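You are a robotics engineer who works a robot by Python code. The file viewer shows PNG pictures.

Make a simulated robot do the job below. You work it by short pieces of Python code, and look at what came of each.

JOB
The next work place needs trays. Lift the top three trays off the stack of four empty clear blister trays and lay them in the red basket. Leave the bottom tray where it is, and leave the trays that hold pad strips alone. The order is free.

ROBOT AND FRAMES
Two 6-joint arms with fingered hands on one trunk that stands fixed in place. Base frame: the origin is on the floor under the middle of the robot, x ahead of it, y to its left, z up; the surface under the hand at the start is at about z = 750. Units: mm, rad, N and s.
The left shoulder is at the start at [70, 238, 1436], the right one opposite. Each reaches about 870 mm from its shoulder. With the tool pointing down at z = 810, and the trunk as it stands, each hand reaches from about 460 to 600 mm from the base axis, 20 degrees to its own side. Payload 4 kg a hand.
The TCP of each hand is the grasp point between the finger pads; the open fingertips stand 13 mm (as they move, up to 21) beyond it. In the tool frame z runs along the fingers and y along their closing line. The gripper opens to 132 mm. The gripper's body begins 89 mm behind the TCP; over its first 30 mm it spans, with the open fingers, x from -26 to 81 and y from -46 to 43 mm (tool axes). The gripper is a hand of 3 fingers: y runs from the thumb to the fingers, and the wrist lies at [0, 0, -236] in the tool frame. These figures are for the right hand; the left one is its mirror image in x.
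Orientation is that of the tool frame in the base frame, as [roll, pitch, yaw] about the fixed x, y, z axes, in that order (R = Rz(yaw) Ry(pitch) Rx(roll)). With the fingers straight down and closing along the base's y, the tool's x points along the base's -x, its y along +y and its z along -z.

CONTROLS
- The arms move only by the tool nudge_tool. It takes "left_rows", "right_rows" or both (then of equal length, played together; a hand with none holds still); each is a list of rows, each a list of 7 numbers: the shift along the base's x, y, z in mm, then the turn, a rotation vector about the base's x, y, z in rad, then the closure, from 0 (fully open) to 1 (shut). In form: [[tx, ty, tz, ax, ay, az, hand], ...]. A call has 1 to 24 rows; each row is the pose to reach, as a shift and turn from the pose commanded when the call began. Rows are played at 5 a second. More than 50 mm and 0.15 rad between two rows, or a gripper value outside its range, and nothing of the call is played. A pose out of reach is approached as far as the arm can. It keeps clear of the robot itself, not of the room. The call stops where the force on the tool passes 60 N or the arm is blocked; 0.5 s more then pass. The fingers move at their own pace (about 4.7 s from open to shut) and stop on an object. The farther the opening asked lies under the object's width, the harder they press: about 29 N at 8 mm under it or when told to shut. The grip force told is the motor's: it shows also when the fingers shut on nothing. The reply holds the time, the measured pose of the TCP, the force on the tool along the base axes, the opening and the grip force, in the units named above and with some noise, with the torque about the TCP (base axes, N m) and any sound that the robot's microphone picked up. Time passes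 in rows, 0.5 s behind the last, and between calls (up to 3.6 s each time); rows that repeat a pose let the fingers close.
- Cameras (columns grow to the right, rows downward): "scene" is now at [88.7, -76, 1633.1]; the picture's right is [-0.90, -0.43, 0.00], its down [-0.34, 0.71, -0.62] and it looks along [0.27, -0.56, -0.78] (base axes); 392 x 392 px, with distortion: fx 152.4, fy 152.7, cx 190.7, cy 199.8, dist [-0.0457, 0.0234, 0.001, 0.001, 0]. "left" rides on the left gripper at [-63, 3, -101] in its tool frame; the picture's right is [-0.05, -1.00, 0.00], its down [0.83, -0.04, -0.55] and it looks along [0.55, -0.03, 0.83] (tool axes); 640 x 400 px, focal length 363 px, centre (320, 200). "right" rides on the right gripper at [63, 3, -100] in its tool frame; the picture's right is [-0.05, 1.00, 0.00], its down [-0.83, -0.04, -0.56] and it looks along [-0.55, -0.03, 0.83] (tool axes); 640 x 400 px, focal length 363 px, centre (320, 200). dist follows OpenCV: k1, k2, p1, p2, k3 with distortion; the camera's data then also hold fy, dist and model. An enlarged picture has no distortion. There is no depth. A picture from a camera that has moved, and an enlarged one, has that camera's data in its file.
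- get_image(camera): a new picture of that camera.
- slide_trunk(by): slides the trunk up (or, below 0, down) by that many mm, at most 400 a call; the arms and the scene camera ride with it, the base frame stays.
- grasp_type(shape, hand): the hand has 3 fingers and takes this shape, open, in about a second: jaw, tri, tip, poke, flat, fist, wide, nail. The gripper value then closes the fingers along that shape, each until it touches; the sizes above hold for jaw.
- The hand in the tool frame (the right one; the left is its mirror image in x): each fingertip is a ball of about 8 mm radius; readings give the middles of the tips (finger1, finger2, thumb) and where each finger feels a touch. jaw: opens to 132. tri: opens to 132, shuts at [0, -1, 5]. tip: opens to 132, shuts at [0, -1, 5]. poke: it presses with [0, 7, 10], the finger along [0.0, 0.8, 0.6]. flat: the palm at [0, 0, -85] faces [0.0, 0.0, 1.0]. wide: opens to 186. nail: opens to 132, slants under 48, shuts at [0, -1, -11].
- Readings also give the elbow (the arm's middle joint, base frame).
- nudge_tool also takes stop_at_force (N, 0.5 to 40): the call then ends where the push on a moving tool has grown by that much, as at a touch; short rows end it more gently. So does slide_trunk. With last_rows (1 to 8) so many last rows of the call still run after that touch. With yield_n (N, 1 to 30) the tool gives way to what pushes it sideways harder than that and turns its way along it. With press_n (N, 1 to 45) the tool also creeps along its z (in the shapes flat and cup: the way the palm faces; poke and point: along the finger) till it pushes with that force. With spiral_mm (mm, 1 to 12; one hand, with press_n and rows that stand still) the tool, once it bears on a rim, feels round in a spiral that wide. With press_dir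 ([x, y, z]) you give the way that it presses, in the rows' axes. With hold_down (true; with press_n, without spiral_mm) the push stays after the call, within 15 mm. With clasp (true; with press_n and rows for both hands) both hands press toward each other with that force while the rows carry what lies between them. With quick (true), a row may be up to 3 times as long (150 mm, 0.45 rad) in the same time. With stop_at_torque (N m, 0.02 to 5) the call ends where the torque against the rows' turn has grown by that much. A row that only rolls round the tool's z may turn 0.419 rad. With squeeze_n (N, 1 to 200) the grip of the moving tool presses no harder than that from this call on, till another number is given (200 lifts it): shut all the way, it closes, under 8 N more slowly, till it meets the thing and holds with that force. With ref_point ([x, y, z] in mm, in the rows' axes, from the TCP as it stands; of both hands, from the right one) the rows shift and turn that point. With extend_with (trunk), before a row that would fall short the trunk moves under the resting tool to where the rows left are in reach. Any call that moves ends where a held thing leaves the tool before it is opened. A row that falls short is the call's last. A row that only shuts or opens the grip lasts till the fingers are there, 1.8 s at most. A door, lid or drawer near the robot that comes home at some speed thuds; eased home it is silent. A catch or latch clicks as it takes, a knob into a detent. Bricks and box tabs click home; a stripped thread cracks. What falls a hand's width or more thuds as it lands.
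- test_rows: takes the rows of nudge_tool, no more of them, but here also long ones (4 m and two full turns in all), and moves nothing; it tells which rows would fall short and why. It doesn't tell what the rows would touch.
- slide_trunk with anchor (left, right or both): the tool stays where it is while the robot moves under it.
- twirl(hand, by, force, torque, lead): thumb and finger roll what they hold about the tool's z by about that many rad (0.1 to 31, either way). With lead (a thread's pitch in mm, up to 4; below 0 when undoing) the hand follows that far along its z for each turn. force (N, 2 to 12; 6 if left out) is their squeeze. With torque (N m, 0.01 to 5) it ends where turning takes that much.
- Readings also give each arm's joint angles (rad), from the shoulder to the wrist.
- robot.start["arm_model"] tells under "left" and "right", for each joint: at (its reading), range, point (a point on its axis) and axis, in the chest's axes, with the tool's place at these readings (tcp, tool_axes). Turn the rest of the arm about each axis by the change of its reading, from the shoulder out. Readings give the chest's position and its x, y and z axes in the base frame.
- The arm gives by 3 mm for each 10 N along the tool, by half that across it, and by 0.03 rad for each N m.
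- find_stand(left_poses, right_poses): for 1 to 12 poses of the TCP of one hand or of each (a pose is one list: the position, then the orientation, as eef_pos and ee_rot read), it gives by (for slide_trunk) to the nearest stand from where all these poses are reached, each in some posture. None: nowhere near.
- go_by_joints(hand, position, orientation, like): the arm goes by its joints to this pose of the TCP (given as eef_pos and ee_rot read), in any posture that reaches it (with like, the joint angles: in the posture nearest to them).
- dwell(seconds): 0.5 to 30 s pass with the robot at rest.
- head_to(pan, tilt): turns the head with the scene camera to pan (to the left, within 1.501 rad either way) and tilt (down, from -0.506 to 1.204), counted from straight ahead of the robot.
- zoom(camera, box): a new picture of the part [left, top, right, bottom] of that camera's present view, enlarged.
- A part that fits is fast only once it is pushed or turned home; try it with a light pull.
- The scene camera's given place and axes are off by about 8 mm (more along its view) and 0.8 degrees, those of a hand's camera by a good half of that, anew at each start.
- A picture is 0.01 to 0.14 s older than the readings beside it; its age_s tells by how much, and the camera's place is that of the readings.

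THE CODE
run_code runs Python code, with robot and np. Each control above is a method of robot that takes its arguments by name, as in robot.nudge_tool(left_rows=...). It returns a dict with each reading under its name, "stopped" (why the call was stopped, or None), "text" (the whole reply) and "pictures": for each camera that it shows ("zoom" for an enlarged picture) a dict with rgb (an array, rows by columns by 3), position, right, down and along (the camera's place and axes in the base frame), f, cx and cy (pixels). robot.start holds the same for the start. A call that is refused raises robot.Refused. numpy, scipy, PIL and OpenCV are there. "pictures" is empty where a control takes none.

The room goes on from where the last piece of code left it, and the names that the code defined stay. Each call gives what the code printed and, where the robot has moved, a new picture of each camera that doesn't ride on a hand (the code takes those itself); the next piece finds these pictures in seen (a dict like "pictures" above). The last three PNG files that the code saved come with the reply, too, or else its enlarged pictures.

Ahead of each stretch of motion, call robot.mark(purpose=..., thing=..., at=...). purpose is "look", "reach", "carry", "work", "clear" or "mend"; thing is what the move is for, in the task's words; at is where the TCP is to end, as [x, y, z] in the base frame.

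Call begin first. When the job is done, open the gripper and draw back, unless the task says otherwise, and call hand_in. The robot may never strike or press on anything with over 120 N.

Request:
begin()

```text
The code runs in /workdir/runs/start0.
time_s: 0.0
left_eef_pos: [544.7, 237.1, 949.0]
left_ee_rot: [3.14, -0.001, 3.141]
left_force: [0.0, -1.0, 0.4]
left_ft_torque: [-0.02, -0.02, 0.02]
left_gripper_width: 131.7
left_finger_force: 0.1
left_shape: jaw
left_fingertips: [[-12.3, 73.7, 5.4], [11.6, 74.2, 5.6], [-0.3, -75.3, 4.2]]
left_joint angles: [0.417, 0.0, 0.0, 1.349, 0.0, -1.765, 1.571]
left_elbow: [230.5, 238.6, 1154.5]
right_eef_pos: [347.9, -526.8, 987.9]
right_ee_rot: [3.14, -0.002, -3.139]
right_force: [0.0, 0.1, 0.0]
right_ft_torque: [0.0, 0.0, -0.04]
right_gripper_width: 132.1
right_finger_force: 0.1
right_shape: jaw
right_fingertips: [[12.0, 74.1, 5.2], [-12.0, 73.5, 4.6], [0.8, -75.0, 3.6]]
right_joint angles: [-0.585, 1.497, 0.0, 1.761, -1.768, 1.011, 1.796]
right_elbow: [80.3, -558.5, 1398.6]
trunk travel left (down, up): [-881.0, 59.0]
chest position: [2.5, -0.9, 1434.3]
chest axes: [[1.0, 0.0002, -0.0021], [-0.0002, 1.0, 0.0012], [0.0021, -0.0012, 1.0]]
head pan, tilt: [-1.127, 0.901]
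at 0 s; pictures: scene
```

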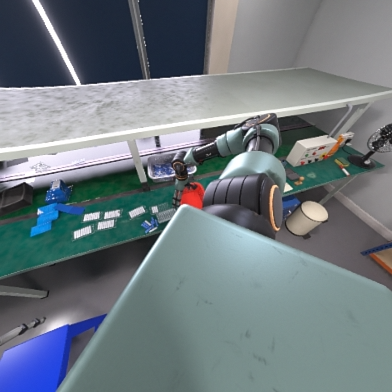

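```python
from PIL import Image
import json
print({k:v for k,v in robot.start.items() if k not in('pictures','text')})
def save(p,name,scale=1):
    im=Image.fromarray(p['rgb'])
    if scale!=1: im=im.resize((int(im.width*scale),int(im.height*scale)),Image.LANCZOS)
    im.save(name)
def info(p): print({k:v for k,v in p.items() if k!='rgb'})
L=robot.get_image(camera='left')['pictures']['left'];info(L);save(L,'L.png',1.5)
Rr=robot.get_image(camera='right')['pictures']['right'];info(Rr);save(Rr,'R.png',1.5)
Z=robot.zoom(camera='scene',box=[20,130,230,290])['pictures']['zoom'];info(Z);save(Z,'Z.png');print(Z['rgb'].shape)
```

```text
{'stopped': None, 'time_s': 0.0, 'left_eef_pos': [544.7, 237.1, 949.0], 'left_ee_rot': [3.14, -0.001, 3.141], 'left_force': [0.0, -1.0, 0.4], 'left_ft_torque': [-0.02, -0.02, 0.02], 'left_gripper_width': 131.7, 'left_finger_force': 0.1, 'left_shape': 'jaw', 'left_fingertips': [[-12.3, 73.7, 5.4], [11.6, 74.2, 5.6], [-0.3, -75.3, 4.2]], 'left_joint angles': [0.417, 0.0, 0.0, 1.349, 0.0, -1.765, 1.571], 'left_elbow': [230.5, 238.6, 1154.5], 'right_eef_pos': [347.9, -526.8, 987.9], 'right_ee_rot': [3.14, -0.002, -3.139], 'right_force': [0.0, 0.1, 0.0], 'right_ft_torque': [0.0, 0.0, -0.04], 'right_gripper_width': 132.1, 'right_finger_force': 0.1, 'right_shape': 'jaw', 'right_fingertips': [[12.0, 74.1, 5.2], [-12.0, 73.5, 4.6], [0.8, -75.0, 3.6]], 'right_joint angles': [-0.585, 1.497, 0.0, 1.761, -1.768, 1.011, 1.796], 'right_elbow': [80.3, -558.5, 1398.6], 'trunk travel left (down, up)': [-881.0, 59.0], 'chest position': [2.5, -0.9, 1434.3], 'chest axes': [[1.0, 0.0002, -0.0021], [-0.0002, 1.0, 0.0012], [0.0021, -0.0012, 1.0]], 'head pan, tilt': [-1.127, 0.901], 'arm_model': {'left': {'at': [0.41661, 0.0007, 0.0, 1.34862, 0.0007, -1.76418, 1.57062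], 'range': [[-1.15192, 2.96706], [-0.40143, 2.56563], [0.0, 0.0], [0.03491, 2.51327], [-2.86234, 2.86234], [-2.00713, 2.00713], [-3.00197, 3.00197]], 'point': [[67.0, 169.6, 0.4], [67.0, 239.4, 0.3], [106.1, 239.3, -87.6], [224.6, 239.3, -280.4], [329.5, 239.3, -290.0], [539.8, 239.3, -248.1], [540.0, 239.3, -303.1]], 'axis': [[0.0, -1.0, 0.0012], [0.9136, 0.0005, 0.4065], [0.0, 0.0, 0.0], [0.0002, -1.0, 0.0006], [-0.9807, -0.0004, -0.1953], [0.0001, -1.0, 0.0013], [-0.0032, 0.0013, 1.0]], 'slides': [False, False, False, False, False, False, False], 'tcp': [540.6, 239.0, -484.5], 'tool_axes': [[-1.0, 0.0, -0.0032], [0.0, 1.0, -0.0013], [0.0032, -0.0013, -1.0]]}, 'right': {'at': [-0.58538, 1.49697, 0.0, 1.76174, -1.76749, 1.01055, 1.79612], 'range': [[-1.15192, 2.96706], [-0.40143, 2.56563], [0.0, 0.0], [0.03491, 2.51327], [-2.86234, 2.86234], [-2.00713, 2.00713], [-3.00197, 3.00197]], 'point': [[67.0, -166.2, 0.8], [67.0, -236.0, 0.9], [63.1, -331.9, -5.0], [78.9, -555.7, -35.0], [166.0, -565.9, -93.3], [343.4, -525.4, -206.8], [343.6, -525.5, -261.8]], 'axis': [[0.0, -1.0, 0.0012], [-0.8347, 0.0007, 0.5507], [0.0, 0.0, 0.0], [0.5492, -0.0728, 0.8325], [0.8272, 0.1887, -0.5292], [-0.2236, 0.9747, -0.0019], [0.0029, -0.0013, -1.0]], 'slides': [False, False, False, False, False, False, False], 'tcp': [344.1, -525.8, -443.2], 'tool_axes': [[-1.0, -0.0001, -0.0029], [-0.0001, 1.0, -0.0013], [0.0029, -0.0013, -1.0]]}}}
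{'position': array([ 607. ,  238.9, 1048.1]), 'right': array([ 0.052 , -0.9986, -0.0028]), 'down': array([-0.8299, -0.0447,  0.5562]), 'along': array([-0.5555, -0.0266, -0.8311]), 'f': 363.1, 'cx': 320.0, 'cy': 200.0, 'age_s': 0.022}
{'position': array([ 287.1, -525.3, 1090.8]), 'right': array([5.020e-02, 9.988e-01, 4.000e-04]), 'down': array([ 0.8312, -0.042 ,  0.5544]), 'along': array([ 0.5537, -0.0275, -0.8322]), 'f': 363.1, 'cx': 320.0, 'cy': 200.0, 'age_s': 0.031}
{'position': array([  88.7,  -76. , 1633.1]), 'right': array([-0.903 , -0.4296,  0.0014]), 'down': array([-0.338 ,  0.7083, -0.6198]), 'along': array([ 0.2653, -0.5601, -0.7848]), 'f': 278.6, 'cx': 319.2, 'cy': 177.3, 'age_s': 0.032}
(392, 392, 3)
at 0 s; pictures: L.png, R.png, Z.png
```

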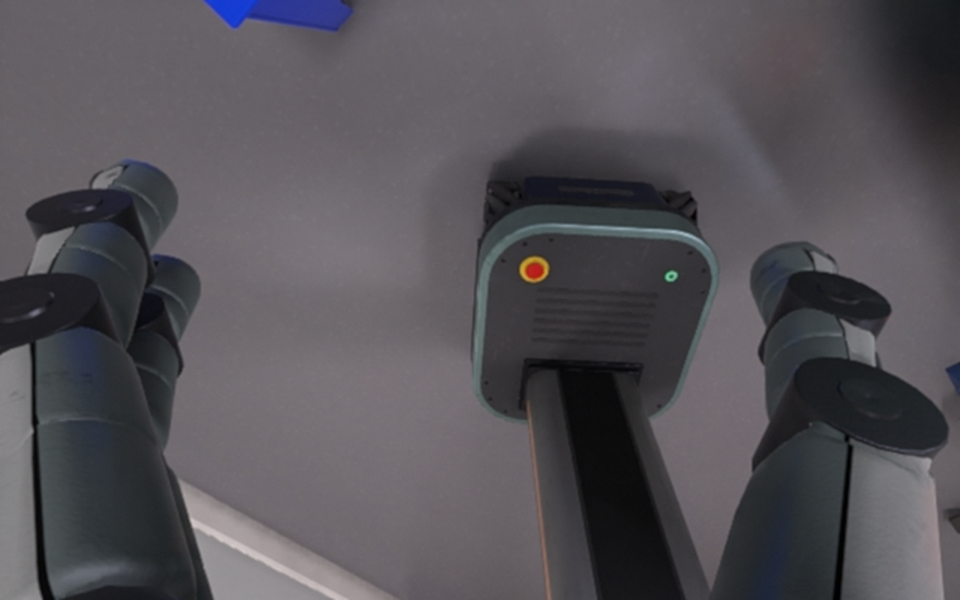

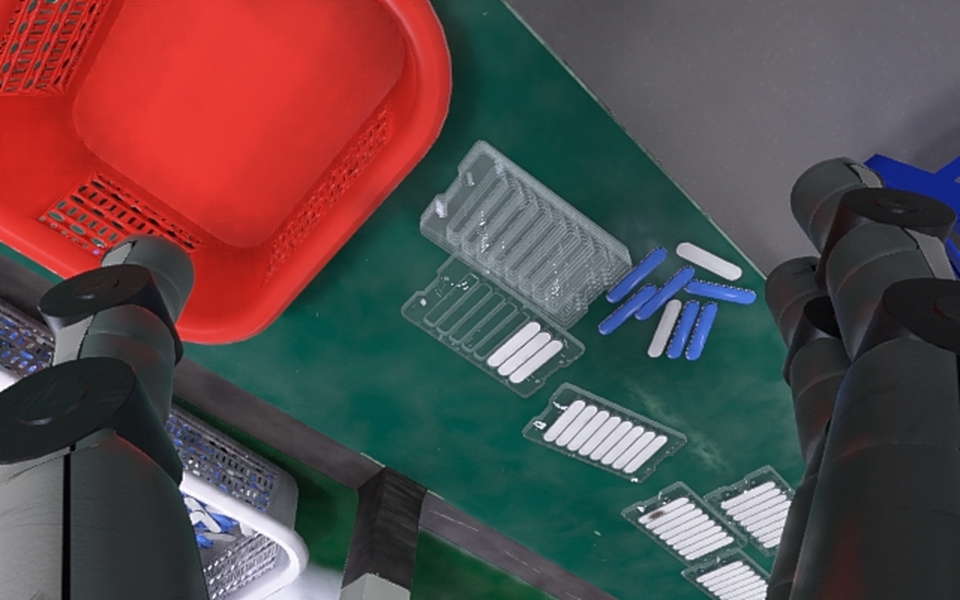

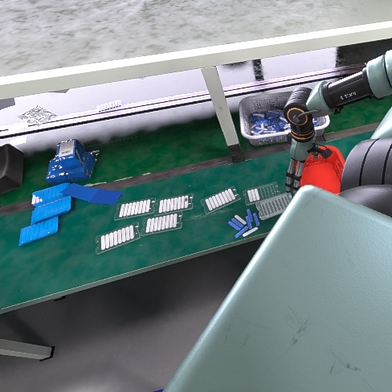

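```python
Z1=robot.zoom(camera='right',box=[265,80,435,250])['pictures']['zoom'];info(Z1);save(Z1,'Z1.png',2);print(Z1['rgb'].shape)
Z2=robot.zoom(camera='scene',box=[135,180,200,245])['pictures']['zoom'];info(Z2);save(Z2,'Z2.png',2.5)
Z3=robot.zoom(camera='right',box=[340,130,440,230])['pictures']['zoom'];info(Z3);save(Z3,'Z3.png',2)
```

```text
{'position': array([ 287.1, -525.3, 1090.8]), 'right': array([5.020e-02, 9.988e-01, 4.000e-04]), 'down': array([ 0.8312, -0.042 ,  0.5544]), 'along': array([ 0.5537, -0.0275, -0.8322]), 'f': 854.4, 'cx': 249.4, 'cy': 282.4, 'age_s': 0.031}
(400, 640, 3)
{'position': array([  88.7,  -76. , 1633.1]), 'right': array([-0.903 , -0.4296,  0.0014]), 'down': array([-0.338 ,  0.7083, -0.6198]), 'along': array([ 0.2653, -0.5601, -0.7848]), 'f': 911.2, 'cx': 336.3, 'cy': 119.6, 'age_s': 0.032}
{'position': array([ 287.1, -525.3, 1090.8]), 'right': array([5.020e-02, 9.988e-01, 4.000e-04]), 'down': array([ 0.8312, -0.042 ,  0.5544]), 'along': array([ 0.5537, -0.0275, -0.8322]), 'f': 1452.5, 'cx': 40.0, 'cy': 280.0, 'age_s': 0.031}
at 0 s; pictures: Z1.png, Z2.png, Z3.png
```

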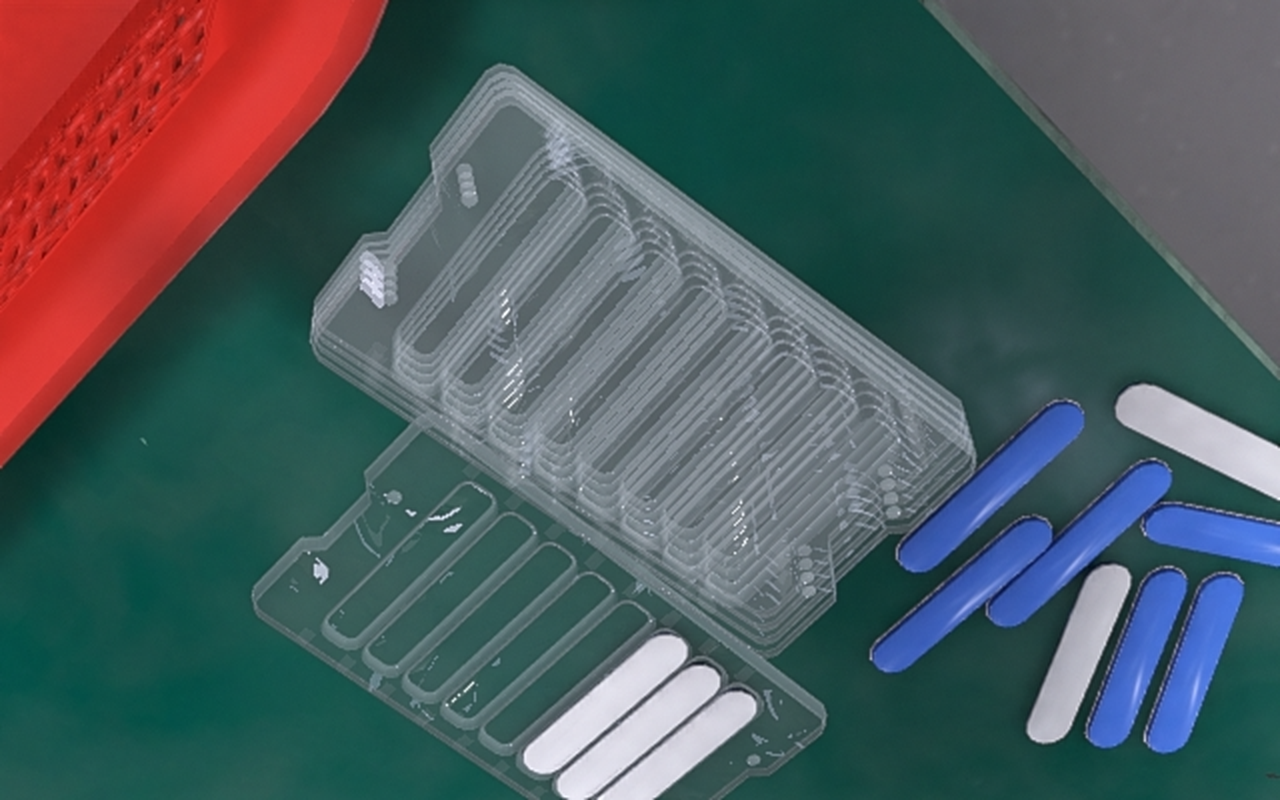

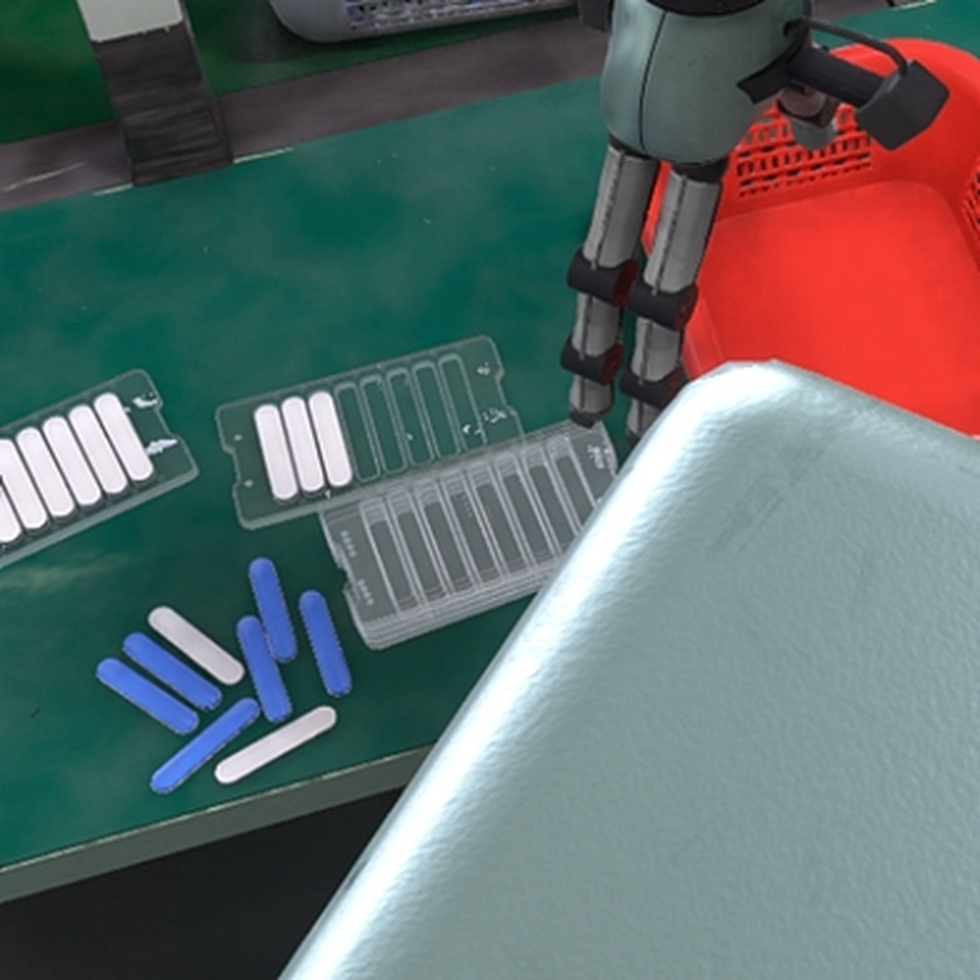

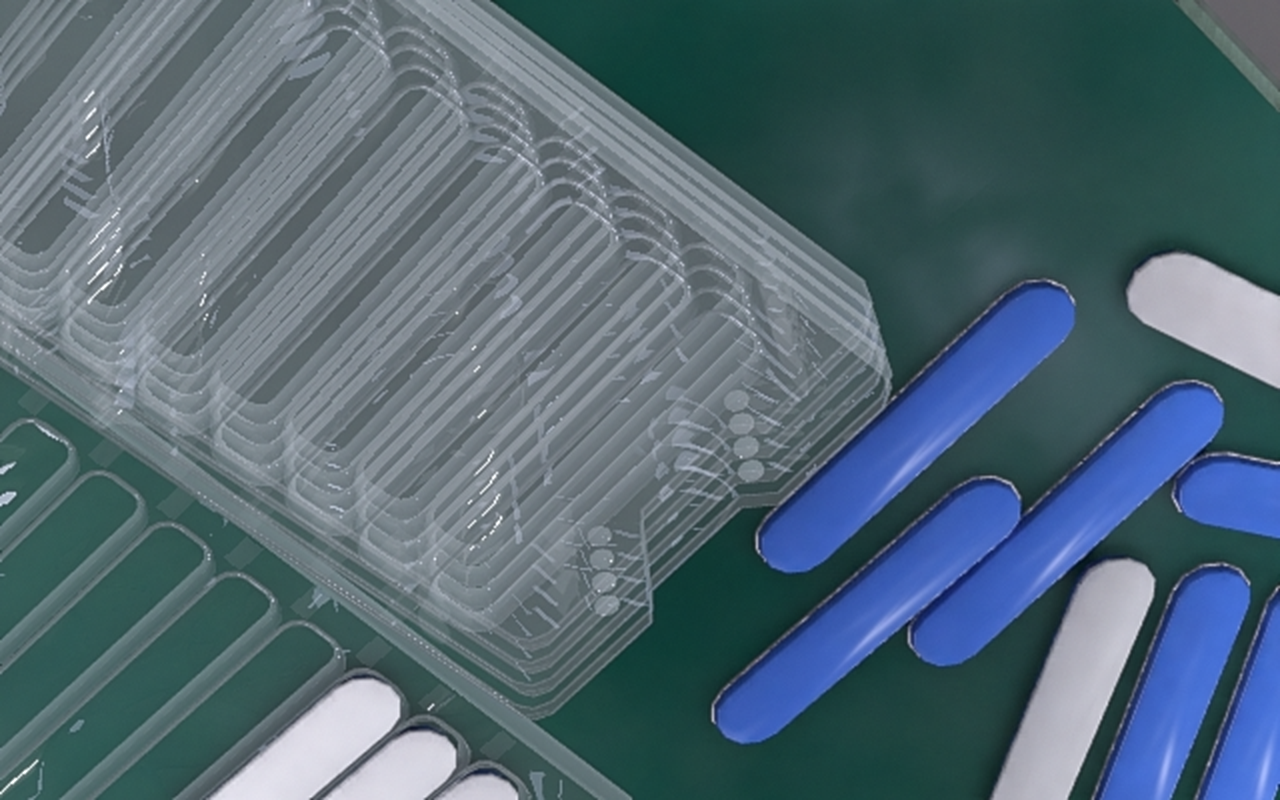

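```python
def zoom(cam,box,name,s=2):
    Z=robot.zoom(camera=cam,box=box)['pictures']['zoom'];info(Z);save(Z,name,s);return Z
A1=zoom('right',[265,85,372,152],'A1.png')
A2=zoom('right',[255,125,362,192],'A2.png')
A3=zoom('right',[335,155,442,222],'A3.png')
```

```text
{'position': array([ 287.1, -525.3, 1090.8]), 'right': array([5.020e-02, 9.988e-01, 4.000e-04]), 'down': array([ 0.8312, -0.042 ,  0.5544]), 'along': array([ 0.5537, -0.0275, -0.8322]), 'f': 2167.9, 'cx': 329.0, 'cy': 686.6, 'age_s': 0.031}
{'position': array([ 287.1, -525.3, 1090.8]), 'right': array([5.020e-02, 9.988e-01, 4.000e-04]), 'down': array([ 0.8312, -0.042 ,  0.5544]), 'along': array([ 0.5537, -0.0275, -0.8322]), 'f': 2167.9, 'cx': 388.7, 'cy': 447.8, 'age_s': 0.031}
{'position': array([ 287.1, -525.3, 1090.8]), 'right': array([5.020e-02, 9.988e-01, 4.000e-04]), 'down': array([ 0.8312, -0.042 ,  0.5544]), 'along': array([ 0.5537, -0.0275, -0.8322]), 'f': 2167.9, 'cx': -89.0, 'cy': 268.7, 'age_s': 0.031}
at 0 s; pictures: A1.png, A2.png, A3.png
```

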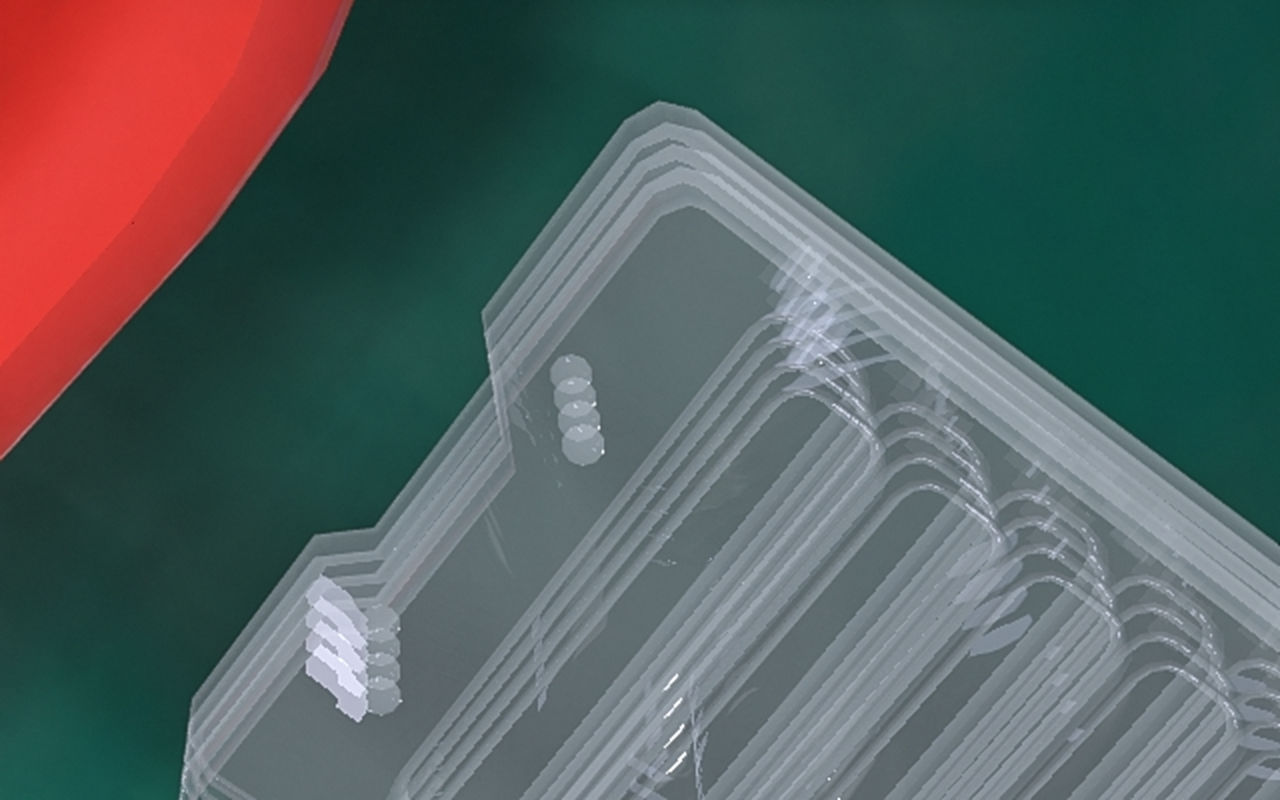

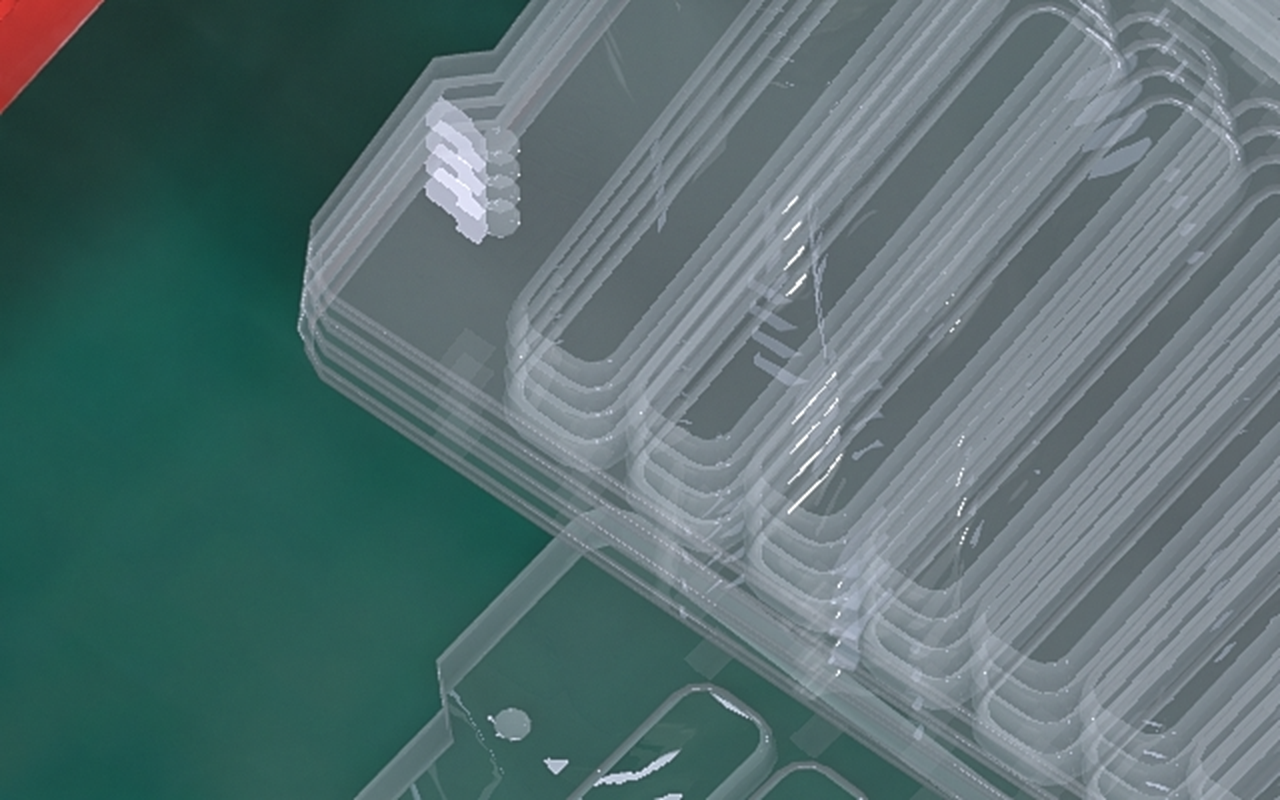

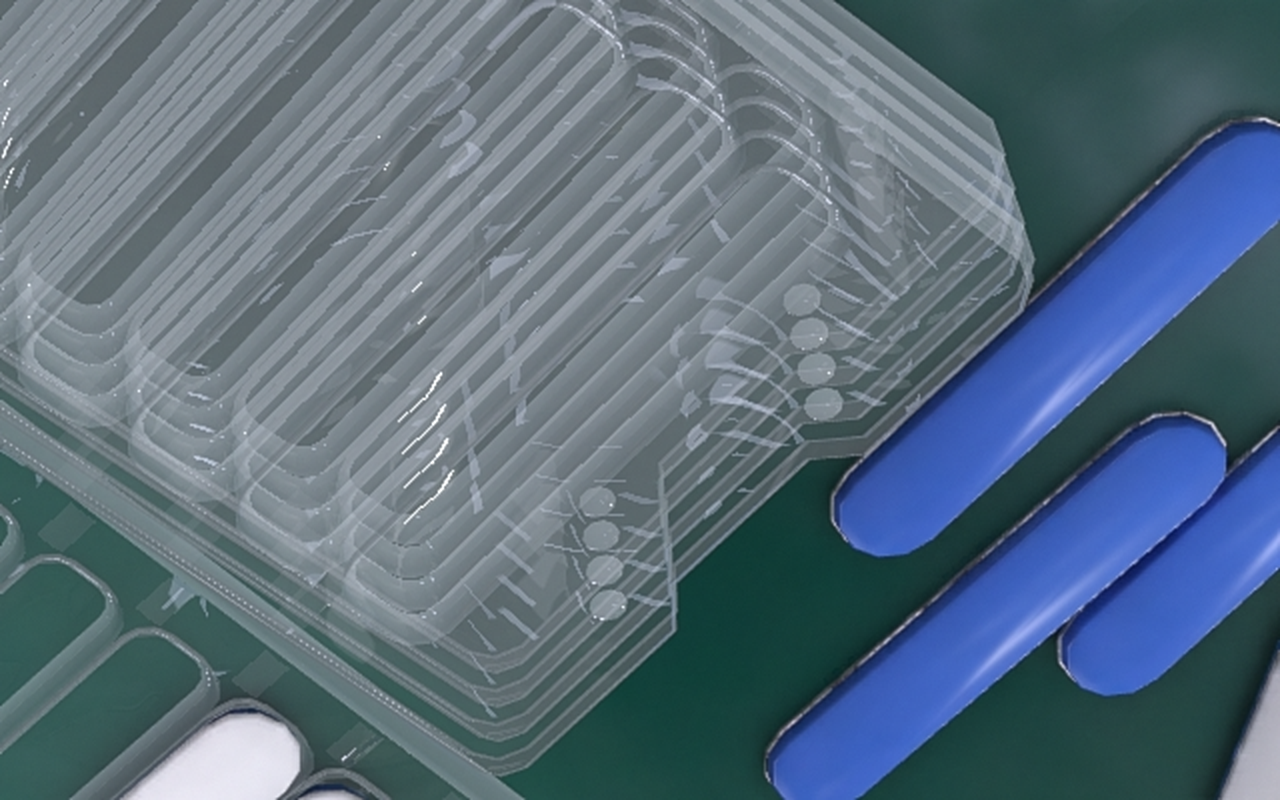

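```python
def ray(p,u,v,s=1):
    d=np.array(p['right'])*((u/s-p['cx'])/p['f'])+np.array(p['down'])*((v/s-p['cy'])/p['f'])+np.array(p['along'])
    return np.array(p['position'],float),d/np.linalg.norm(d)
def onz(p,u,v,z,s=1):
    o,d=ray(p,u,v,s);return o+d*(z-o[2])/d[2]
def tri(*rays):
    A=np.zeros((3,3));b=np.zeros(3)
    for o,d in rays:
        M=np.eye(3)-np.outer(d,d);A+=M;b+=M@o
    x=np.linalg.solve(A,b)
    return x.round(1),[round(float(np.linalg.norm(np.cross(x-o,d))),1) for o,d in rays]
def proj(p,X,s=1):
    d=np.array(X,float)-p['position'];z=d@p['along']
    return np.stack([(d@p['right']/z*p['f']+p['cx'])*s,(d@p['down']/z*p['f']+p['cy'])*s],-1)
np.set_printoptions(suppress=True,precision=2)
S1=zoom('scene',[145,198,180,233],'S1.png',2.5)
# pips
for nm,p,pts in [('a',A1,[(571,374),(574,398),(578,421),(583,445)]),('b',A2,[(497,143),(500,167),(501,192),(502,218)]),('c',A3,[(802,299),(809,334),(816,369),(824,404)]),('d',A3,[(597,501),(601,535),(604,570),(608,605)])]:
    X0=onz(p,*pts[0],756,2)
    print(nm,X0)
    for q in pts[1:]:
        o,d=ray(p,*q,2)
        print('   ',tri((o,d),(X0,np.array([0,0,1.]))))
# strips
print(tri(ray(Z1,990,486,2),ray(Z2,325,643,2.5)))
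print(tri(ray(Z1,961,594,2),ray(Z2,274,610,2.5)))
print(tri(ray(Z1,1079,654,2),ray(Z2,196,645,2.5)))
print(tri(ray(Z1,606,702,2),ray(Z2,331,440,2.5)))
```

```text
{'position': array([  88.7,  -76. , 1633.1]), 'right': array([-0.9 , -0.43,  0.  ]), 'down': array([-0.34,  0.71, -0.62]), 'along': array([ 0.27, -0.56, -0.78]), 'f': 1694.7, 'cx': 511.1, 'cy': 20.9, 'age_s': 0.032}
a [ 413.05 -538.5   756.  ]
    (array([ 413.1, -538.3,  761.2]), [0.2, 0.2])
    (array([ 413.1, -538.1,  766.1]), [0.4, 0.4])
    (array([ 413.1, -537.9,  771. ]), [0.6, 0.6])
b [ 433.57 -555.88  756.  ]
    (array([ 433.6, -555.6,  760.6]), [0.2, 0.2])
    (array([ 433.6, -555.5,  765.4]), [0.4, 0.4])
    (array([ 433.7, -555.3,  770.3]), [0.6, 0.6])
c [ 488.67 -447.45  756.  ]
    (array([ 488.8, -447.7,  761.8]), [0.2, 0.2])
    (array([ 488.8, -447.9,  767.4]), [0.5, 0.5])
    (array([ 488.9, -448.1,  772.9]), [0.7, 0.7])
d [ 509.44 -464.73  756.  ]
    (array([ 509.5, -465. ,  761.5]), [0.2, 0.2])
    (array([ 509.6, -465.2,  766.9]), [0.5, 0.5])
    (array([ 509.6, -465.4,  772.3]), [0.7, 0.7])
(array([ 496.2, -425.8,  763.9]), [6.2, 6.2])
(array([ 525.6, -429.6,  763.8]), [6.2, 6.2])
(array([ 545. , -399.9,  764.4]), [6.9, 6.9])
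(array([ 551.9, -514.2,  766.1]), [6.5, 6.5])
at 0 s; pictures: S1.png
```

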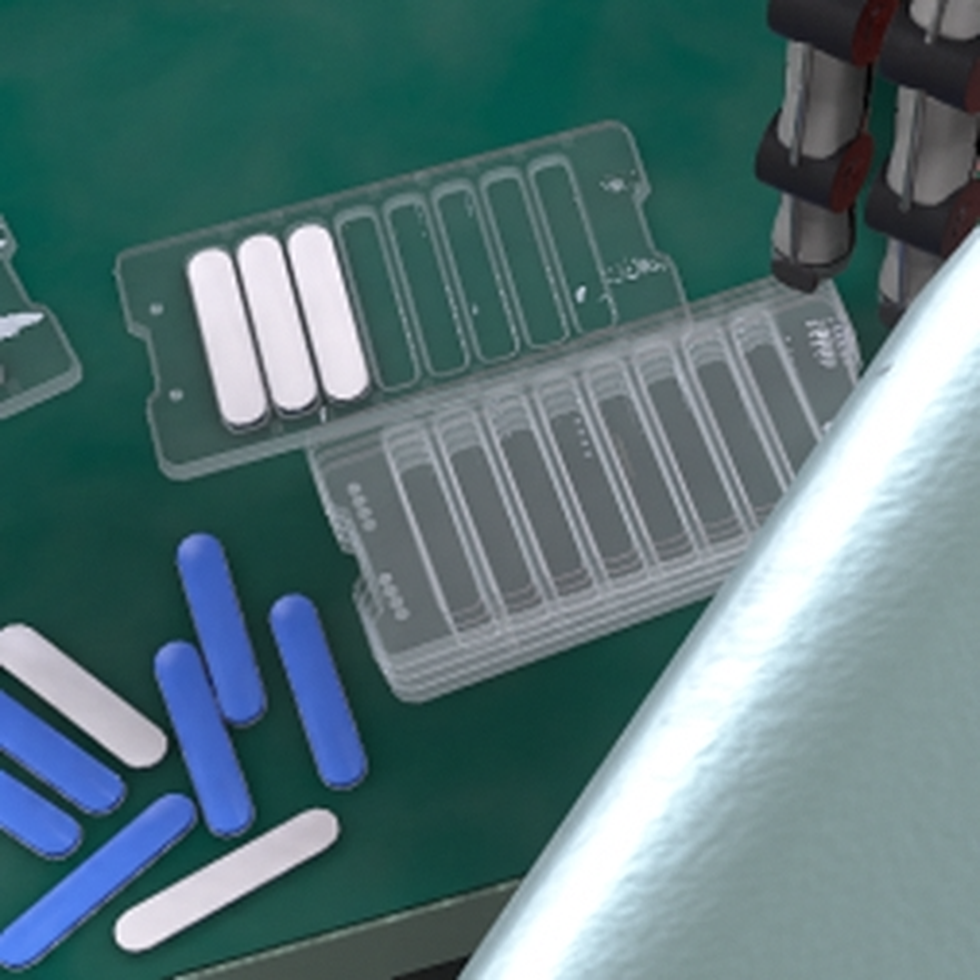

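```python
import cv2
for z0 in (750,756):
    print('table',z0)
    print('stack bottom near-left corner pts',[onz(A1,*q,z0,2)[:2] for q in [(622,122),(660,101),(697,110),(483,315),(313,537),(191,700)]])
    print('stack bottom near-right',[onz(A3,*q,z0,2)[:2] for q in [(993,119),(835,0)]])
    print('stack top far',[onz(A3,*q,z0+21.5,2)[:2] for q in [(1032,268),(1026,308),(676,630),(527,768),(497,775),(466,764)]],[onz(A2,*q,z0+21.5,2)[:2] for q in [(322,380),(560,538)]])
    print('neighbour near bottom',[onz(A2,*q,z0,2)[:2] for q in [(438,660),(578,516),(605,506),(640,514)]],[onz(Z1,*q,z0,2)[:2] for q in [(823,705),(770,662)]])
    print('neighbour far top',[onz(Z1,*q,z0+6,2)[:2] for q in [(258,618),(540,799)]])
    print('strip',[onz(A3,*q,z0,2)[:2] for q in [(1200,140),(850,465)]])
def ortho(ps,z,c,ang,half,res):
    u=np.array([np.cos(ang),np.sin(ang),0]);v=np.array([-np.sin(ang),np.cos(ang),0])
    a=np.arange(-half[0],half[0],res);b=np.arange(half[1],-half[1],-res)
    Aa,Bb=np.meshgrid(a,b)
    X=np.array([c[0],c[1],z])+Aa[...,None]*u+Bb[...,None]*v
    out=np.zeros(Aa.shape+(3,),np.uint8)
    for p in ps:
        q=proj(p,X).astype(np.float32)-0.5
        h,w=p['rgb'].shape[:2]
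        m=(q[...,0]>0)&(q[...,0]<w-1)&(q[...,1]>0)&(q[...,1]<h-1)
        im=cv2.remap(p['rgb'],q[...,0],q[...,1],cv2.INTER_CUBIC)
        out[m]=im[m]
    return out
ang=np.arctan2(91.1,75.7);print(np.degrees(ang))
o=ortho([Rr,Z1,A1,A2,A3],750,[465,-501],ang,(120,100),0.2);Image.fromarray(o).save('O.png')
o=ortho([Rr],750,[400,-600],0,(300,300),0.6);Image.fromarray(o).save('O2.png')
```

```text
table 750
stack bottom near-left corner pts [array([ 394.75, -533.43]), array([ 393.24, -530.34]), array([ 394.1 , -527.45]), array([ 409.96, -545.58]), array([ 428.41, -561.18]), array([ 442.68, -573.01])]
stack bottom near-right [array([ 474.53, -430.51]), array([ 462.04, -445.45])]
stack top far [array([ 477.26, -431.76]), array([ 481.2 , -431.86]), array([ 513.39, -459.78]), array([ 528.2 , -472.52]), array([ 528.86, -475.24]), array([ 527.46, -478.13])] [array([ 446.93, -570.6 ]), array([ 462.63, -552.26])]
neighbour near bottom [array([ 486.52, -566.16]), array([ 472.3 , -552.29]), array([ 471.41, -549.81]), array([ 472.37, -546.75])] [array([ 560.65, -456.61]), array([ 546.32, -470.55])]
neighbour far top [array([ 522.28, -594.95]), array([ 583.22, -529.36])]
strip [array([ 477.58, -411.9 ]), array([ 510.58, -440.23])]
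table 756
stack bottom near-left corner pts [array([ 392.86, -533.29]), array([ 391.37, -530.25]), array([ 392.21, -527.42]), array([ 407.8 , -545.22]), array([ 425.92, -560.55]), array([ 439.94, -572.17])]
stack bottom near-right [array([ 471.23, -432.18]), array([ 458.96, -446.86])]
stack top far [array([ 473.69, -433.52]), array([ 477.56, -433.62]), array([ 509.14, -461.01]), array([ 523.67, -473.51]), array([ 524.32, -476.18]), array([ 522.94, -479.01])] [array([ 443.92, -569.74]), array([ 459.33, -551.75])]
neighbour near bottom [array([ 483.01, -565.44]), array([ 469.04, -551.82]), array([ 468.16, -549.38]), array([ 469.11, -546.37])] [array([ 555.84, -457.82]), array([ 541.75, -471.51])]
neighbour far top [array([ 518.07, -593.71]), array([ 577.91, -529.29])]
strip [array([ 474.23, -413.89]), array([ 506.64, -441.73])]
50.27494394863627
at 0 s; pictures: O.png, O2.png
```

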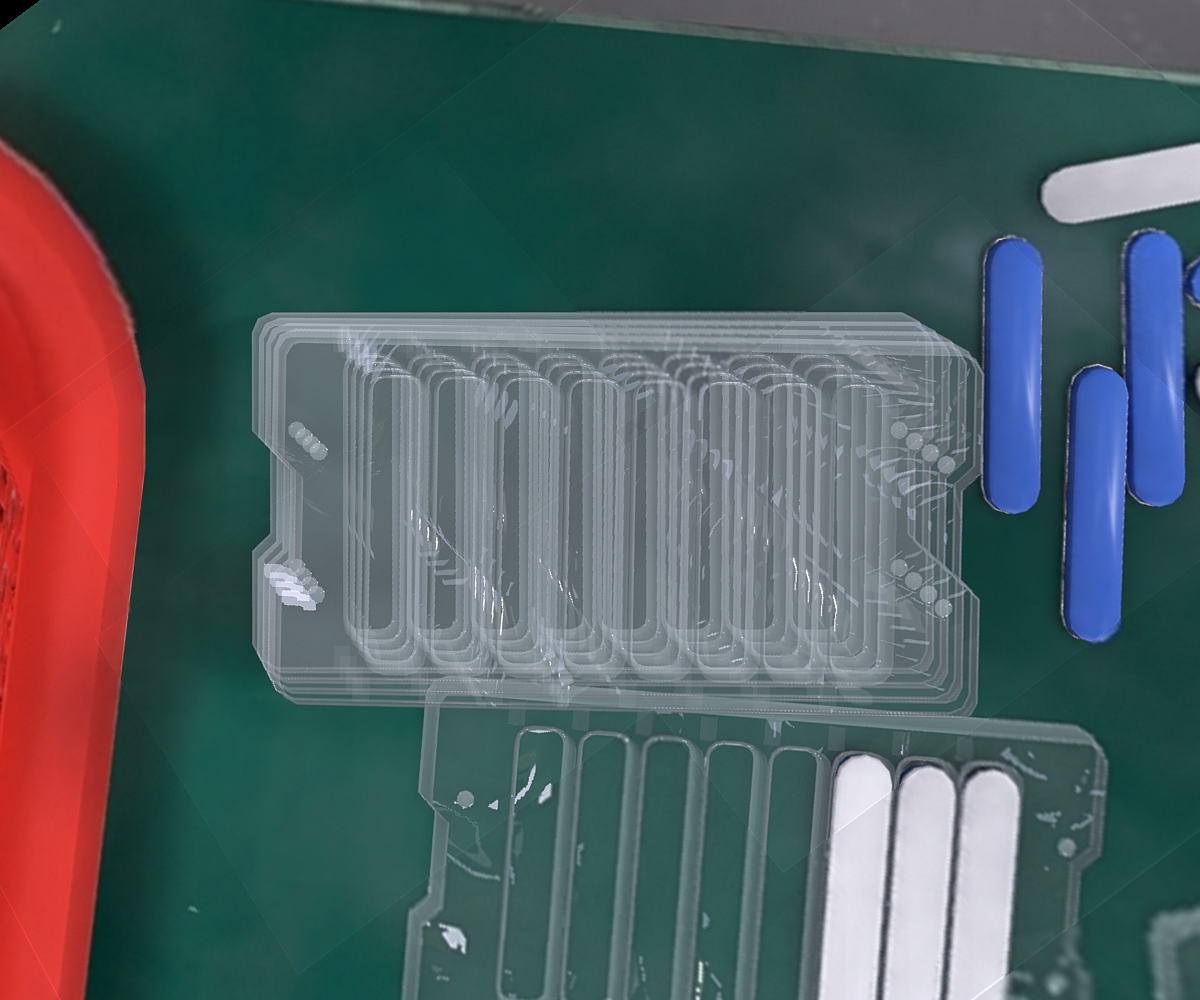

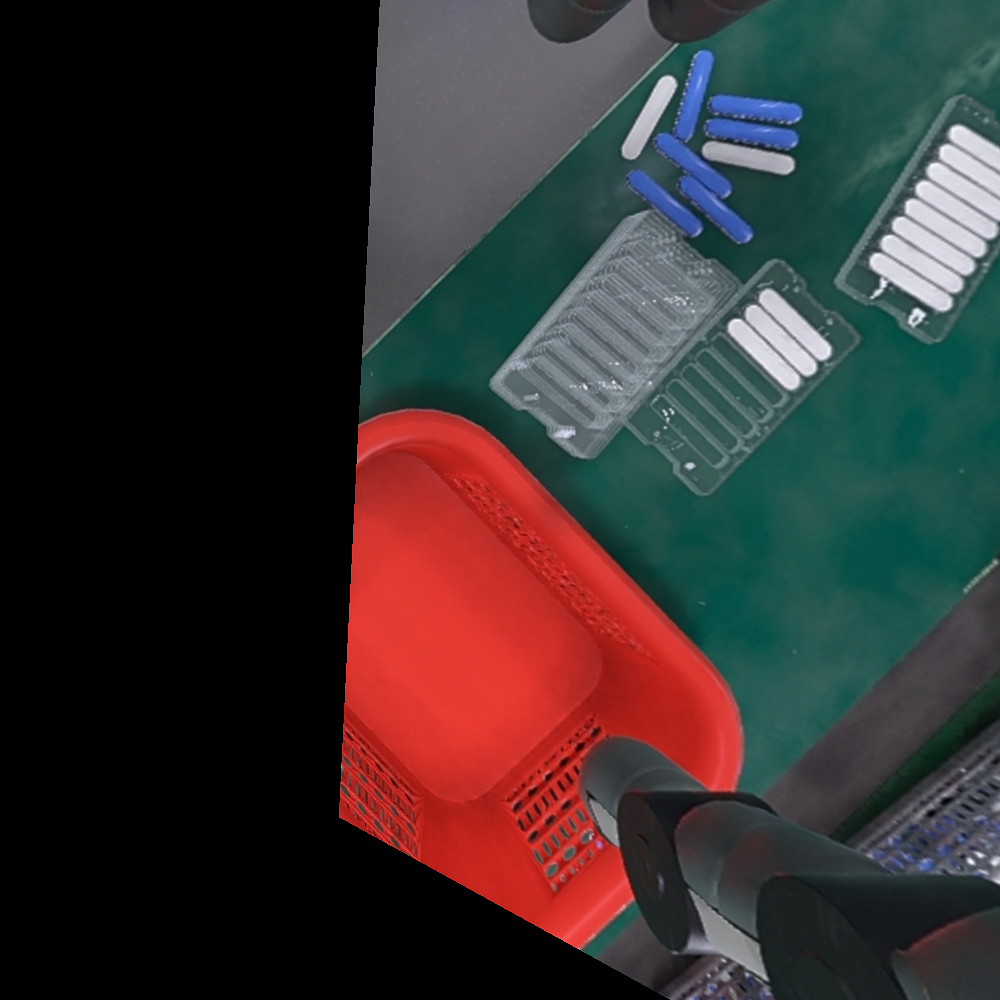

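```python
B1=zoom('right',[0,0,384,240],'B1.png')
S2=zoom('scene',[170,172,220,222],'S2.png',2.5)
S3=zoom('scene',[110,100,290,280],'S3.png',2.5)
```

```text
{'position': array([ 287.1, -525.3, 1090.8]), 'right': array([0.05, 1.  , 0.  ]), 'down': array([ 0.83, -0.04,  0.55]), 'along': array([ 0.55, -0.03, -0.83]), 'f': 605.2, 'cx': 533.3, 'cy': 333.3, 'age_s': 0.031}
{'position': array([  88.7,  -76. , 1633.1]), 'right': array([-0.9 , -0.43,  0.  ]), 'down': array([-0.34,  0.71, -0.62]), 'along': array([ 0.27, -0.56, -0.78]), 'f': 1191.1, 'cx': 162.2, 'cy': 217.8, 'age_s': 0.032}
{'position': array([  88.7,  -76. , 1633.1]), 'right': array([-0.9 , -0.43,  0.  ]), 'down': array([-0.34,  0.71, -0.62]), 'along': array([ 0.27, -0.56, -0.78]), 'f': 324.4, 'cx': 176.1, 'cy': 217.8, 'age_s': 0.032}
at 0 s; pictures: B1.png, S2.png, S3.png
```

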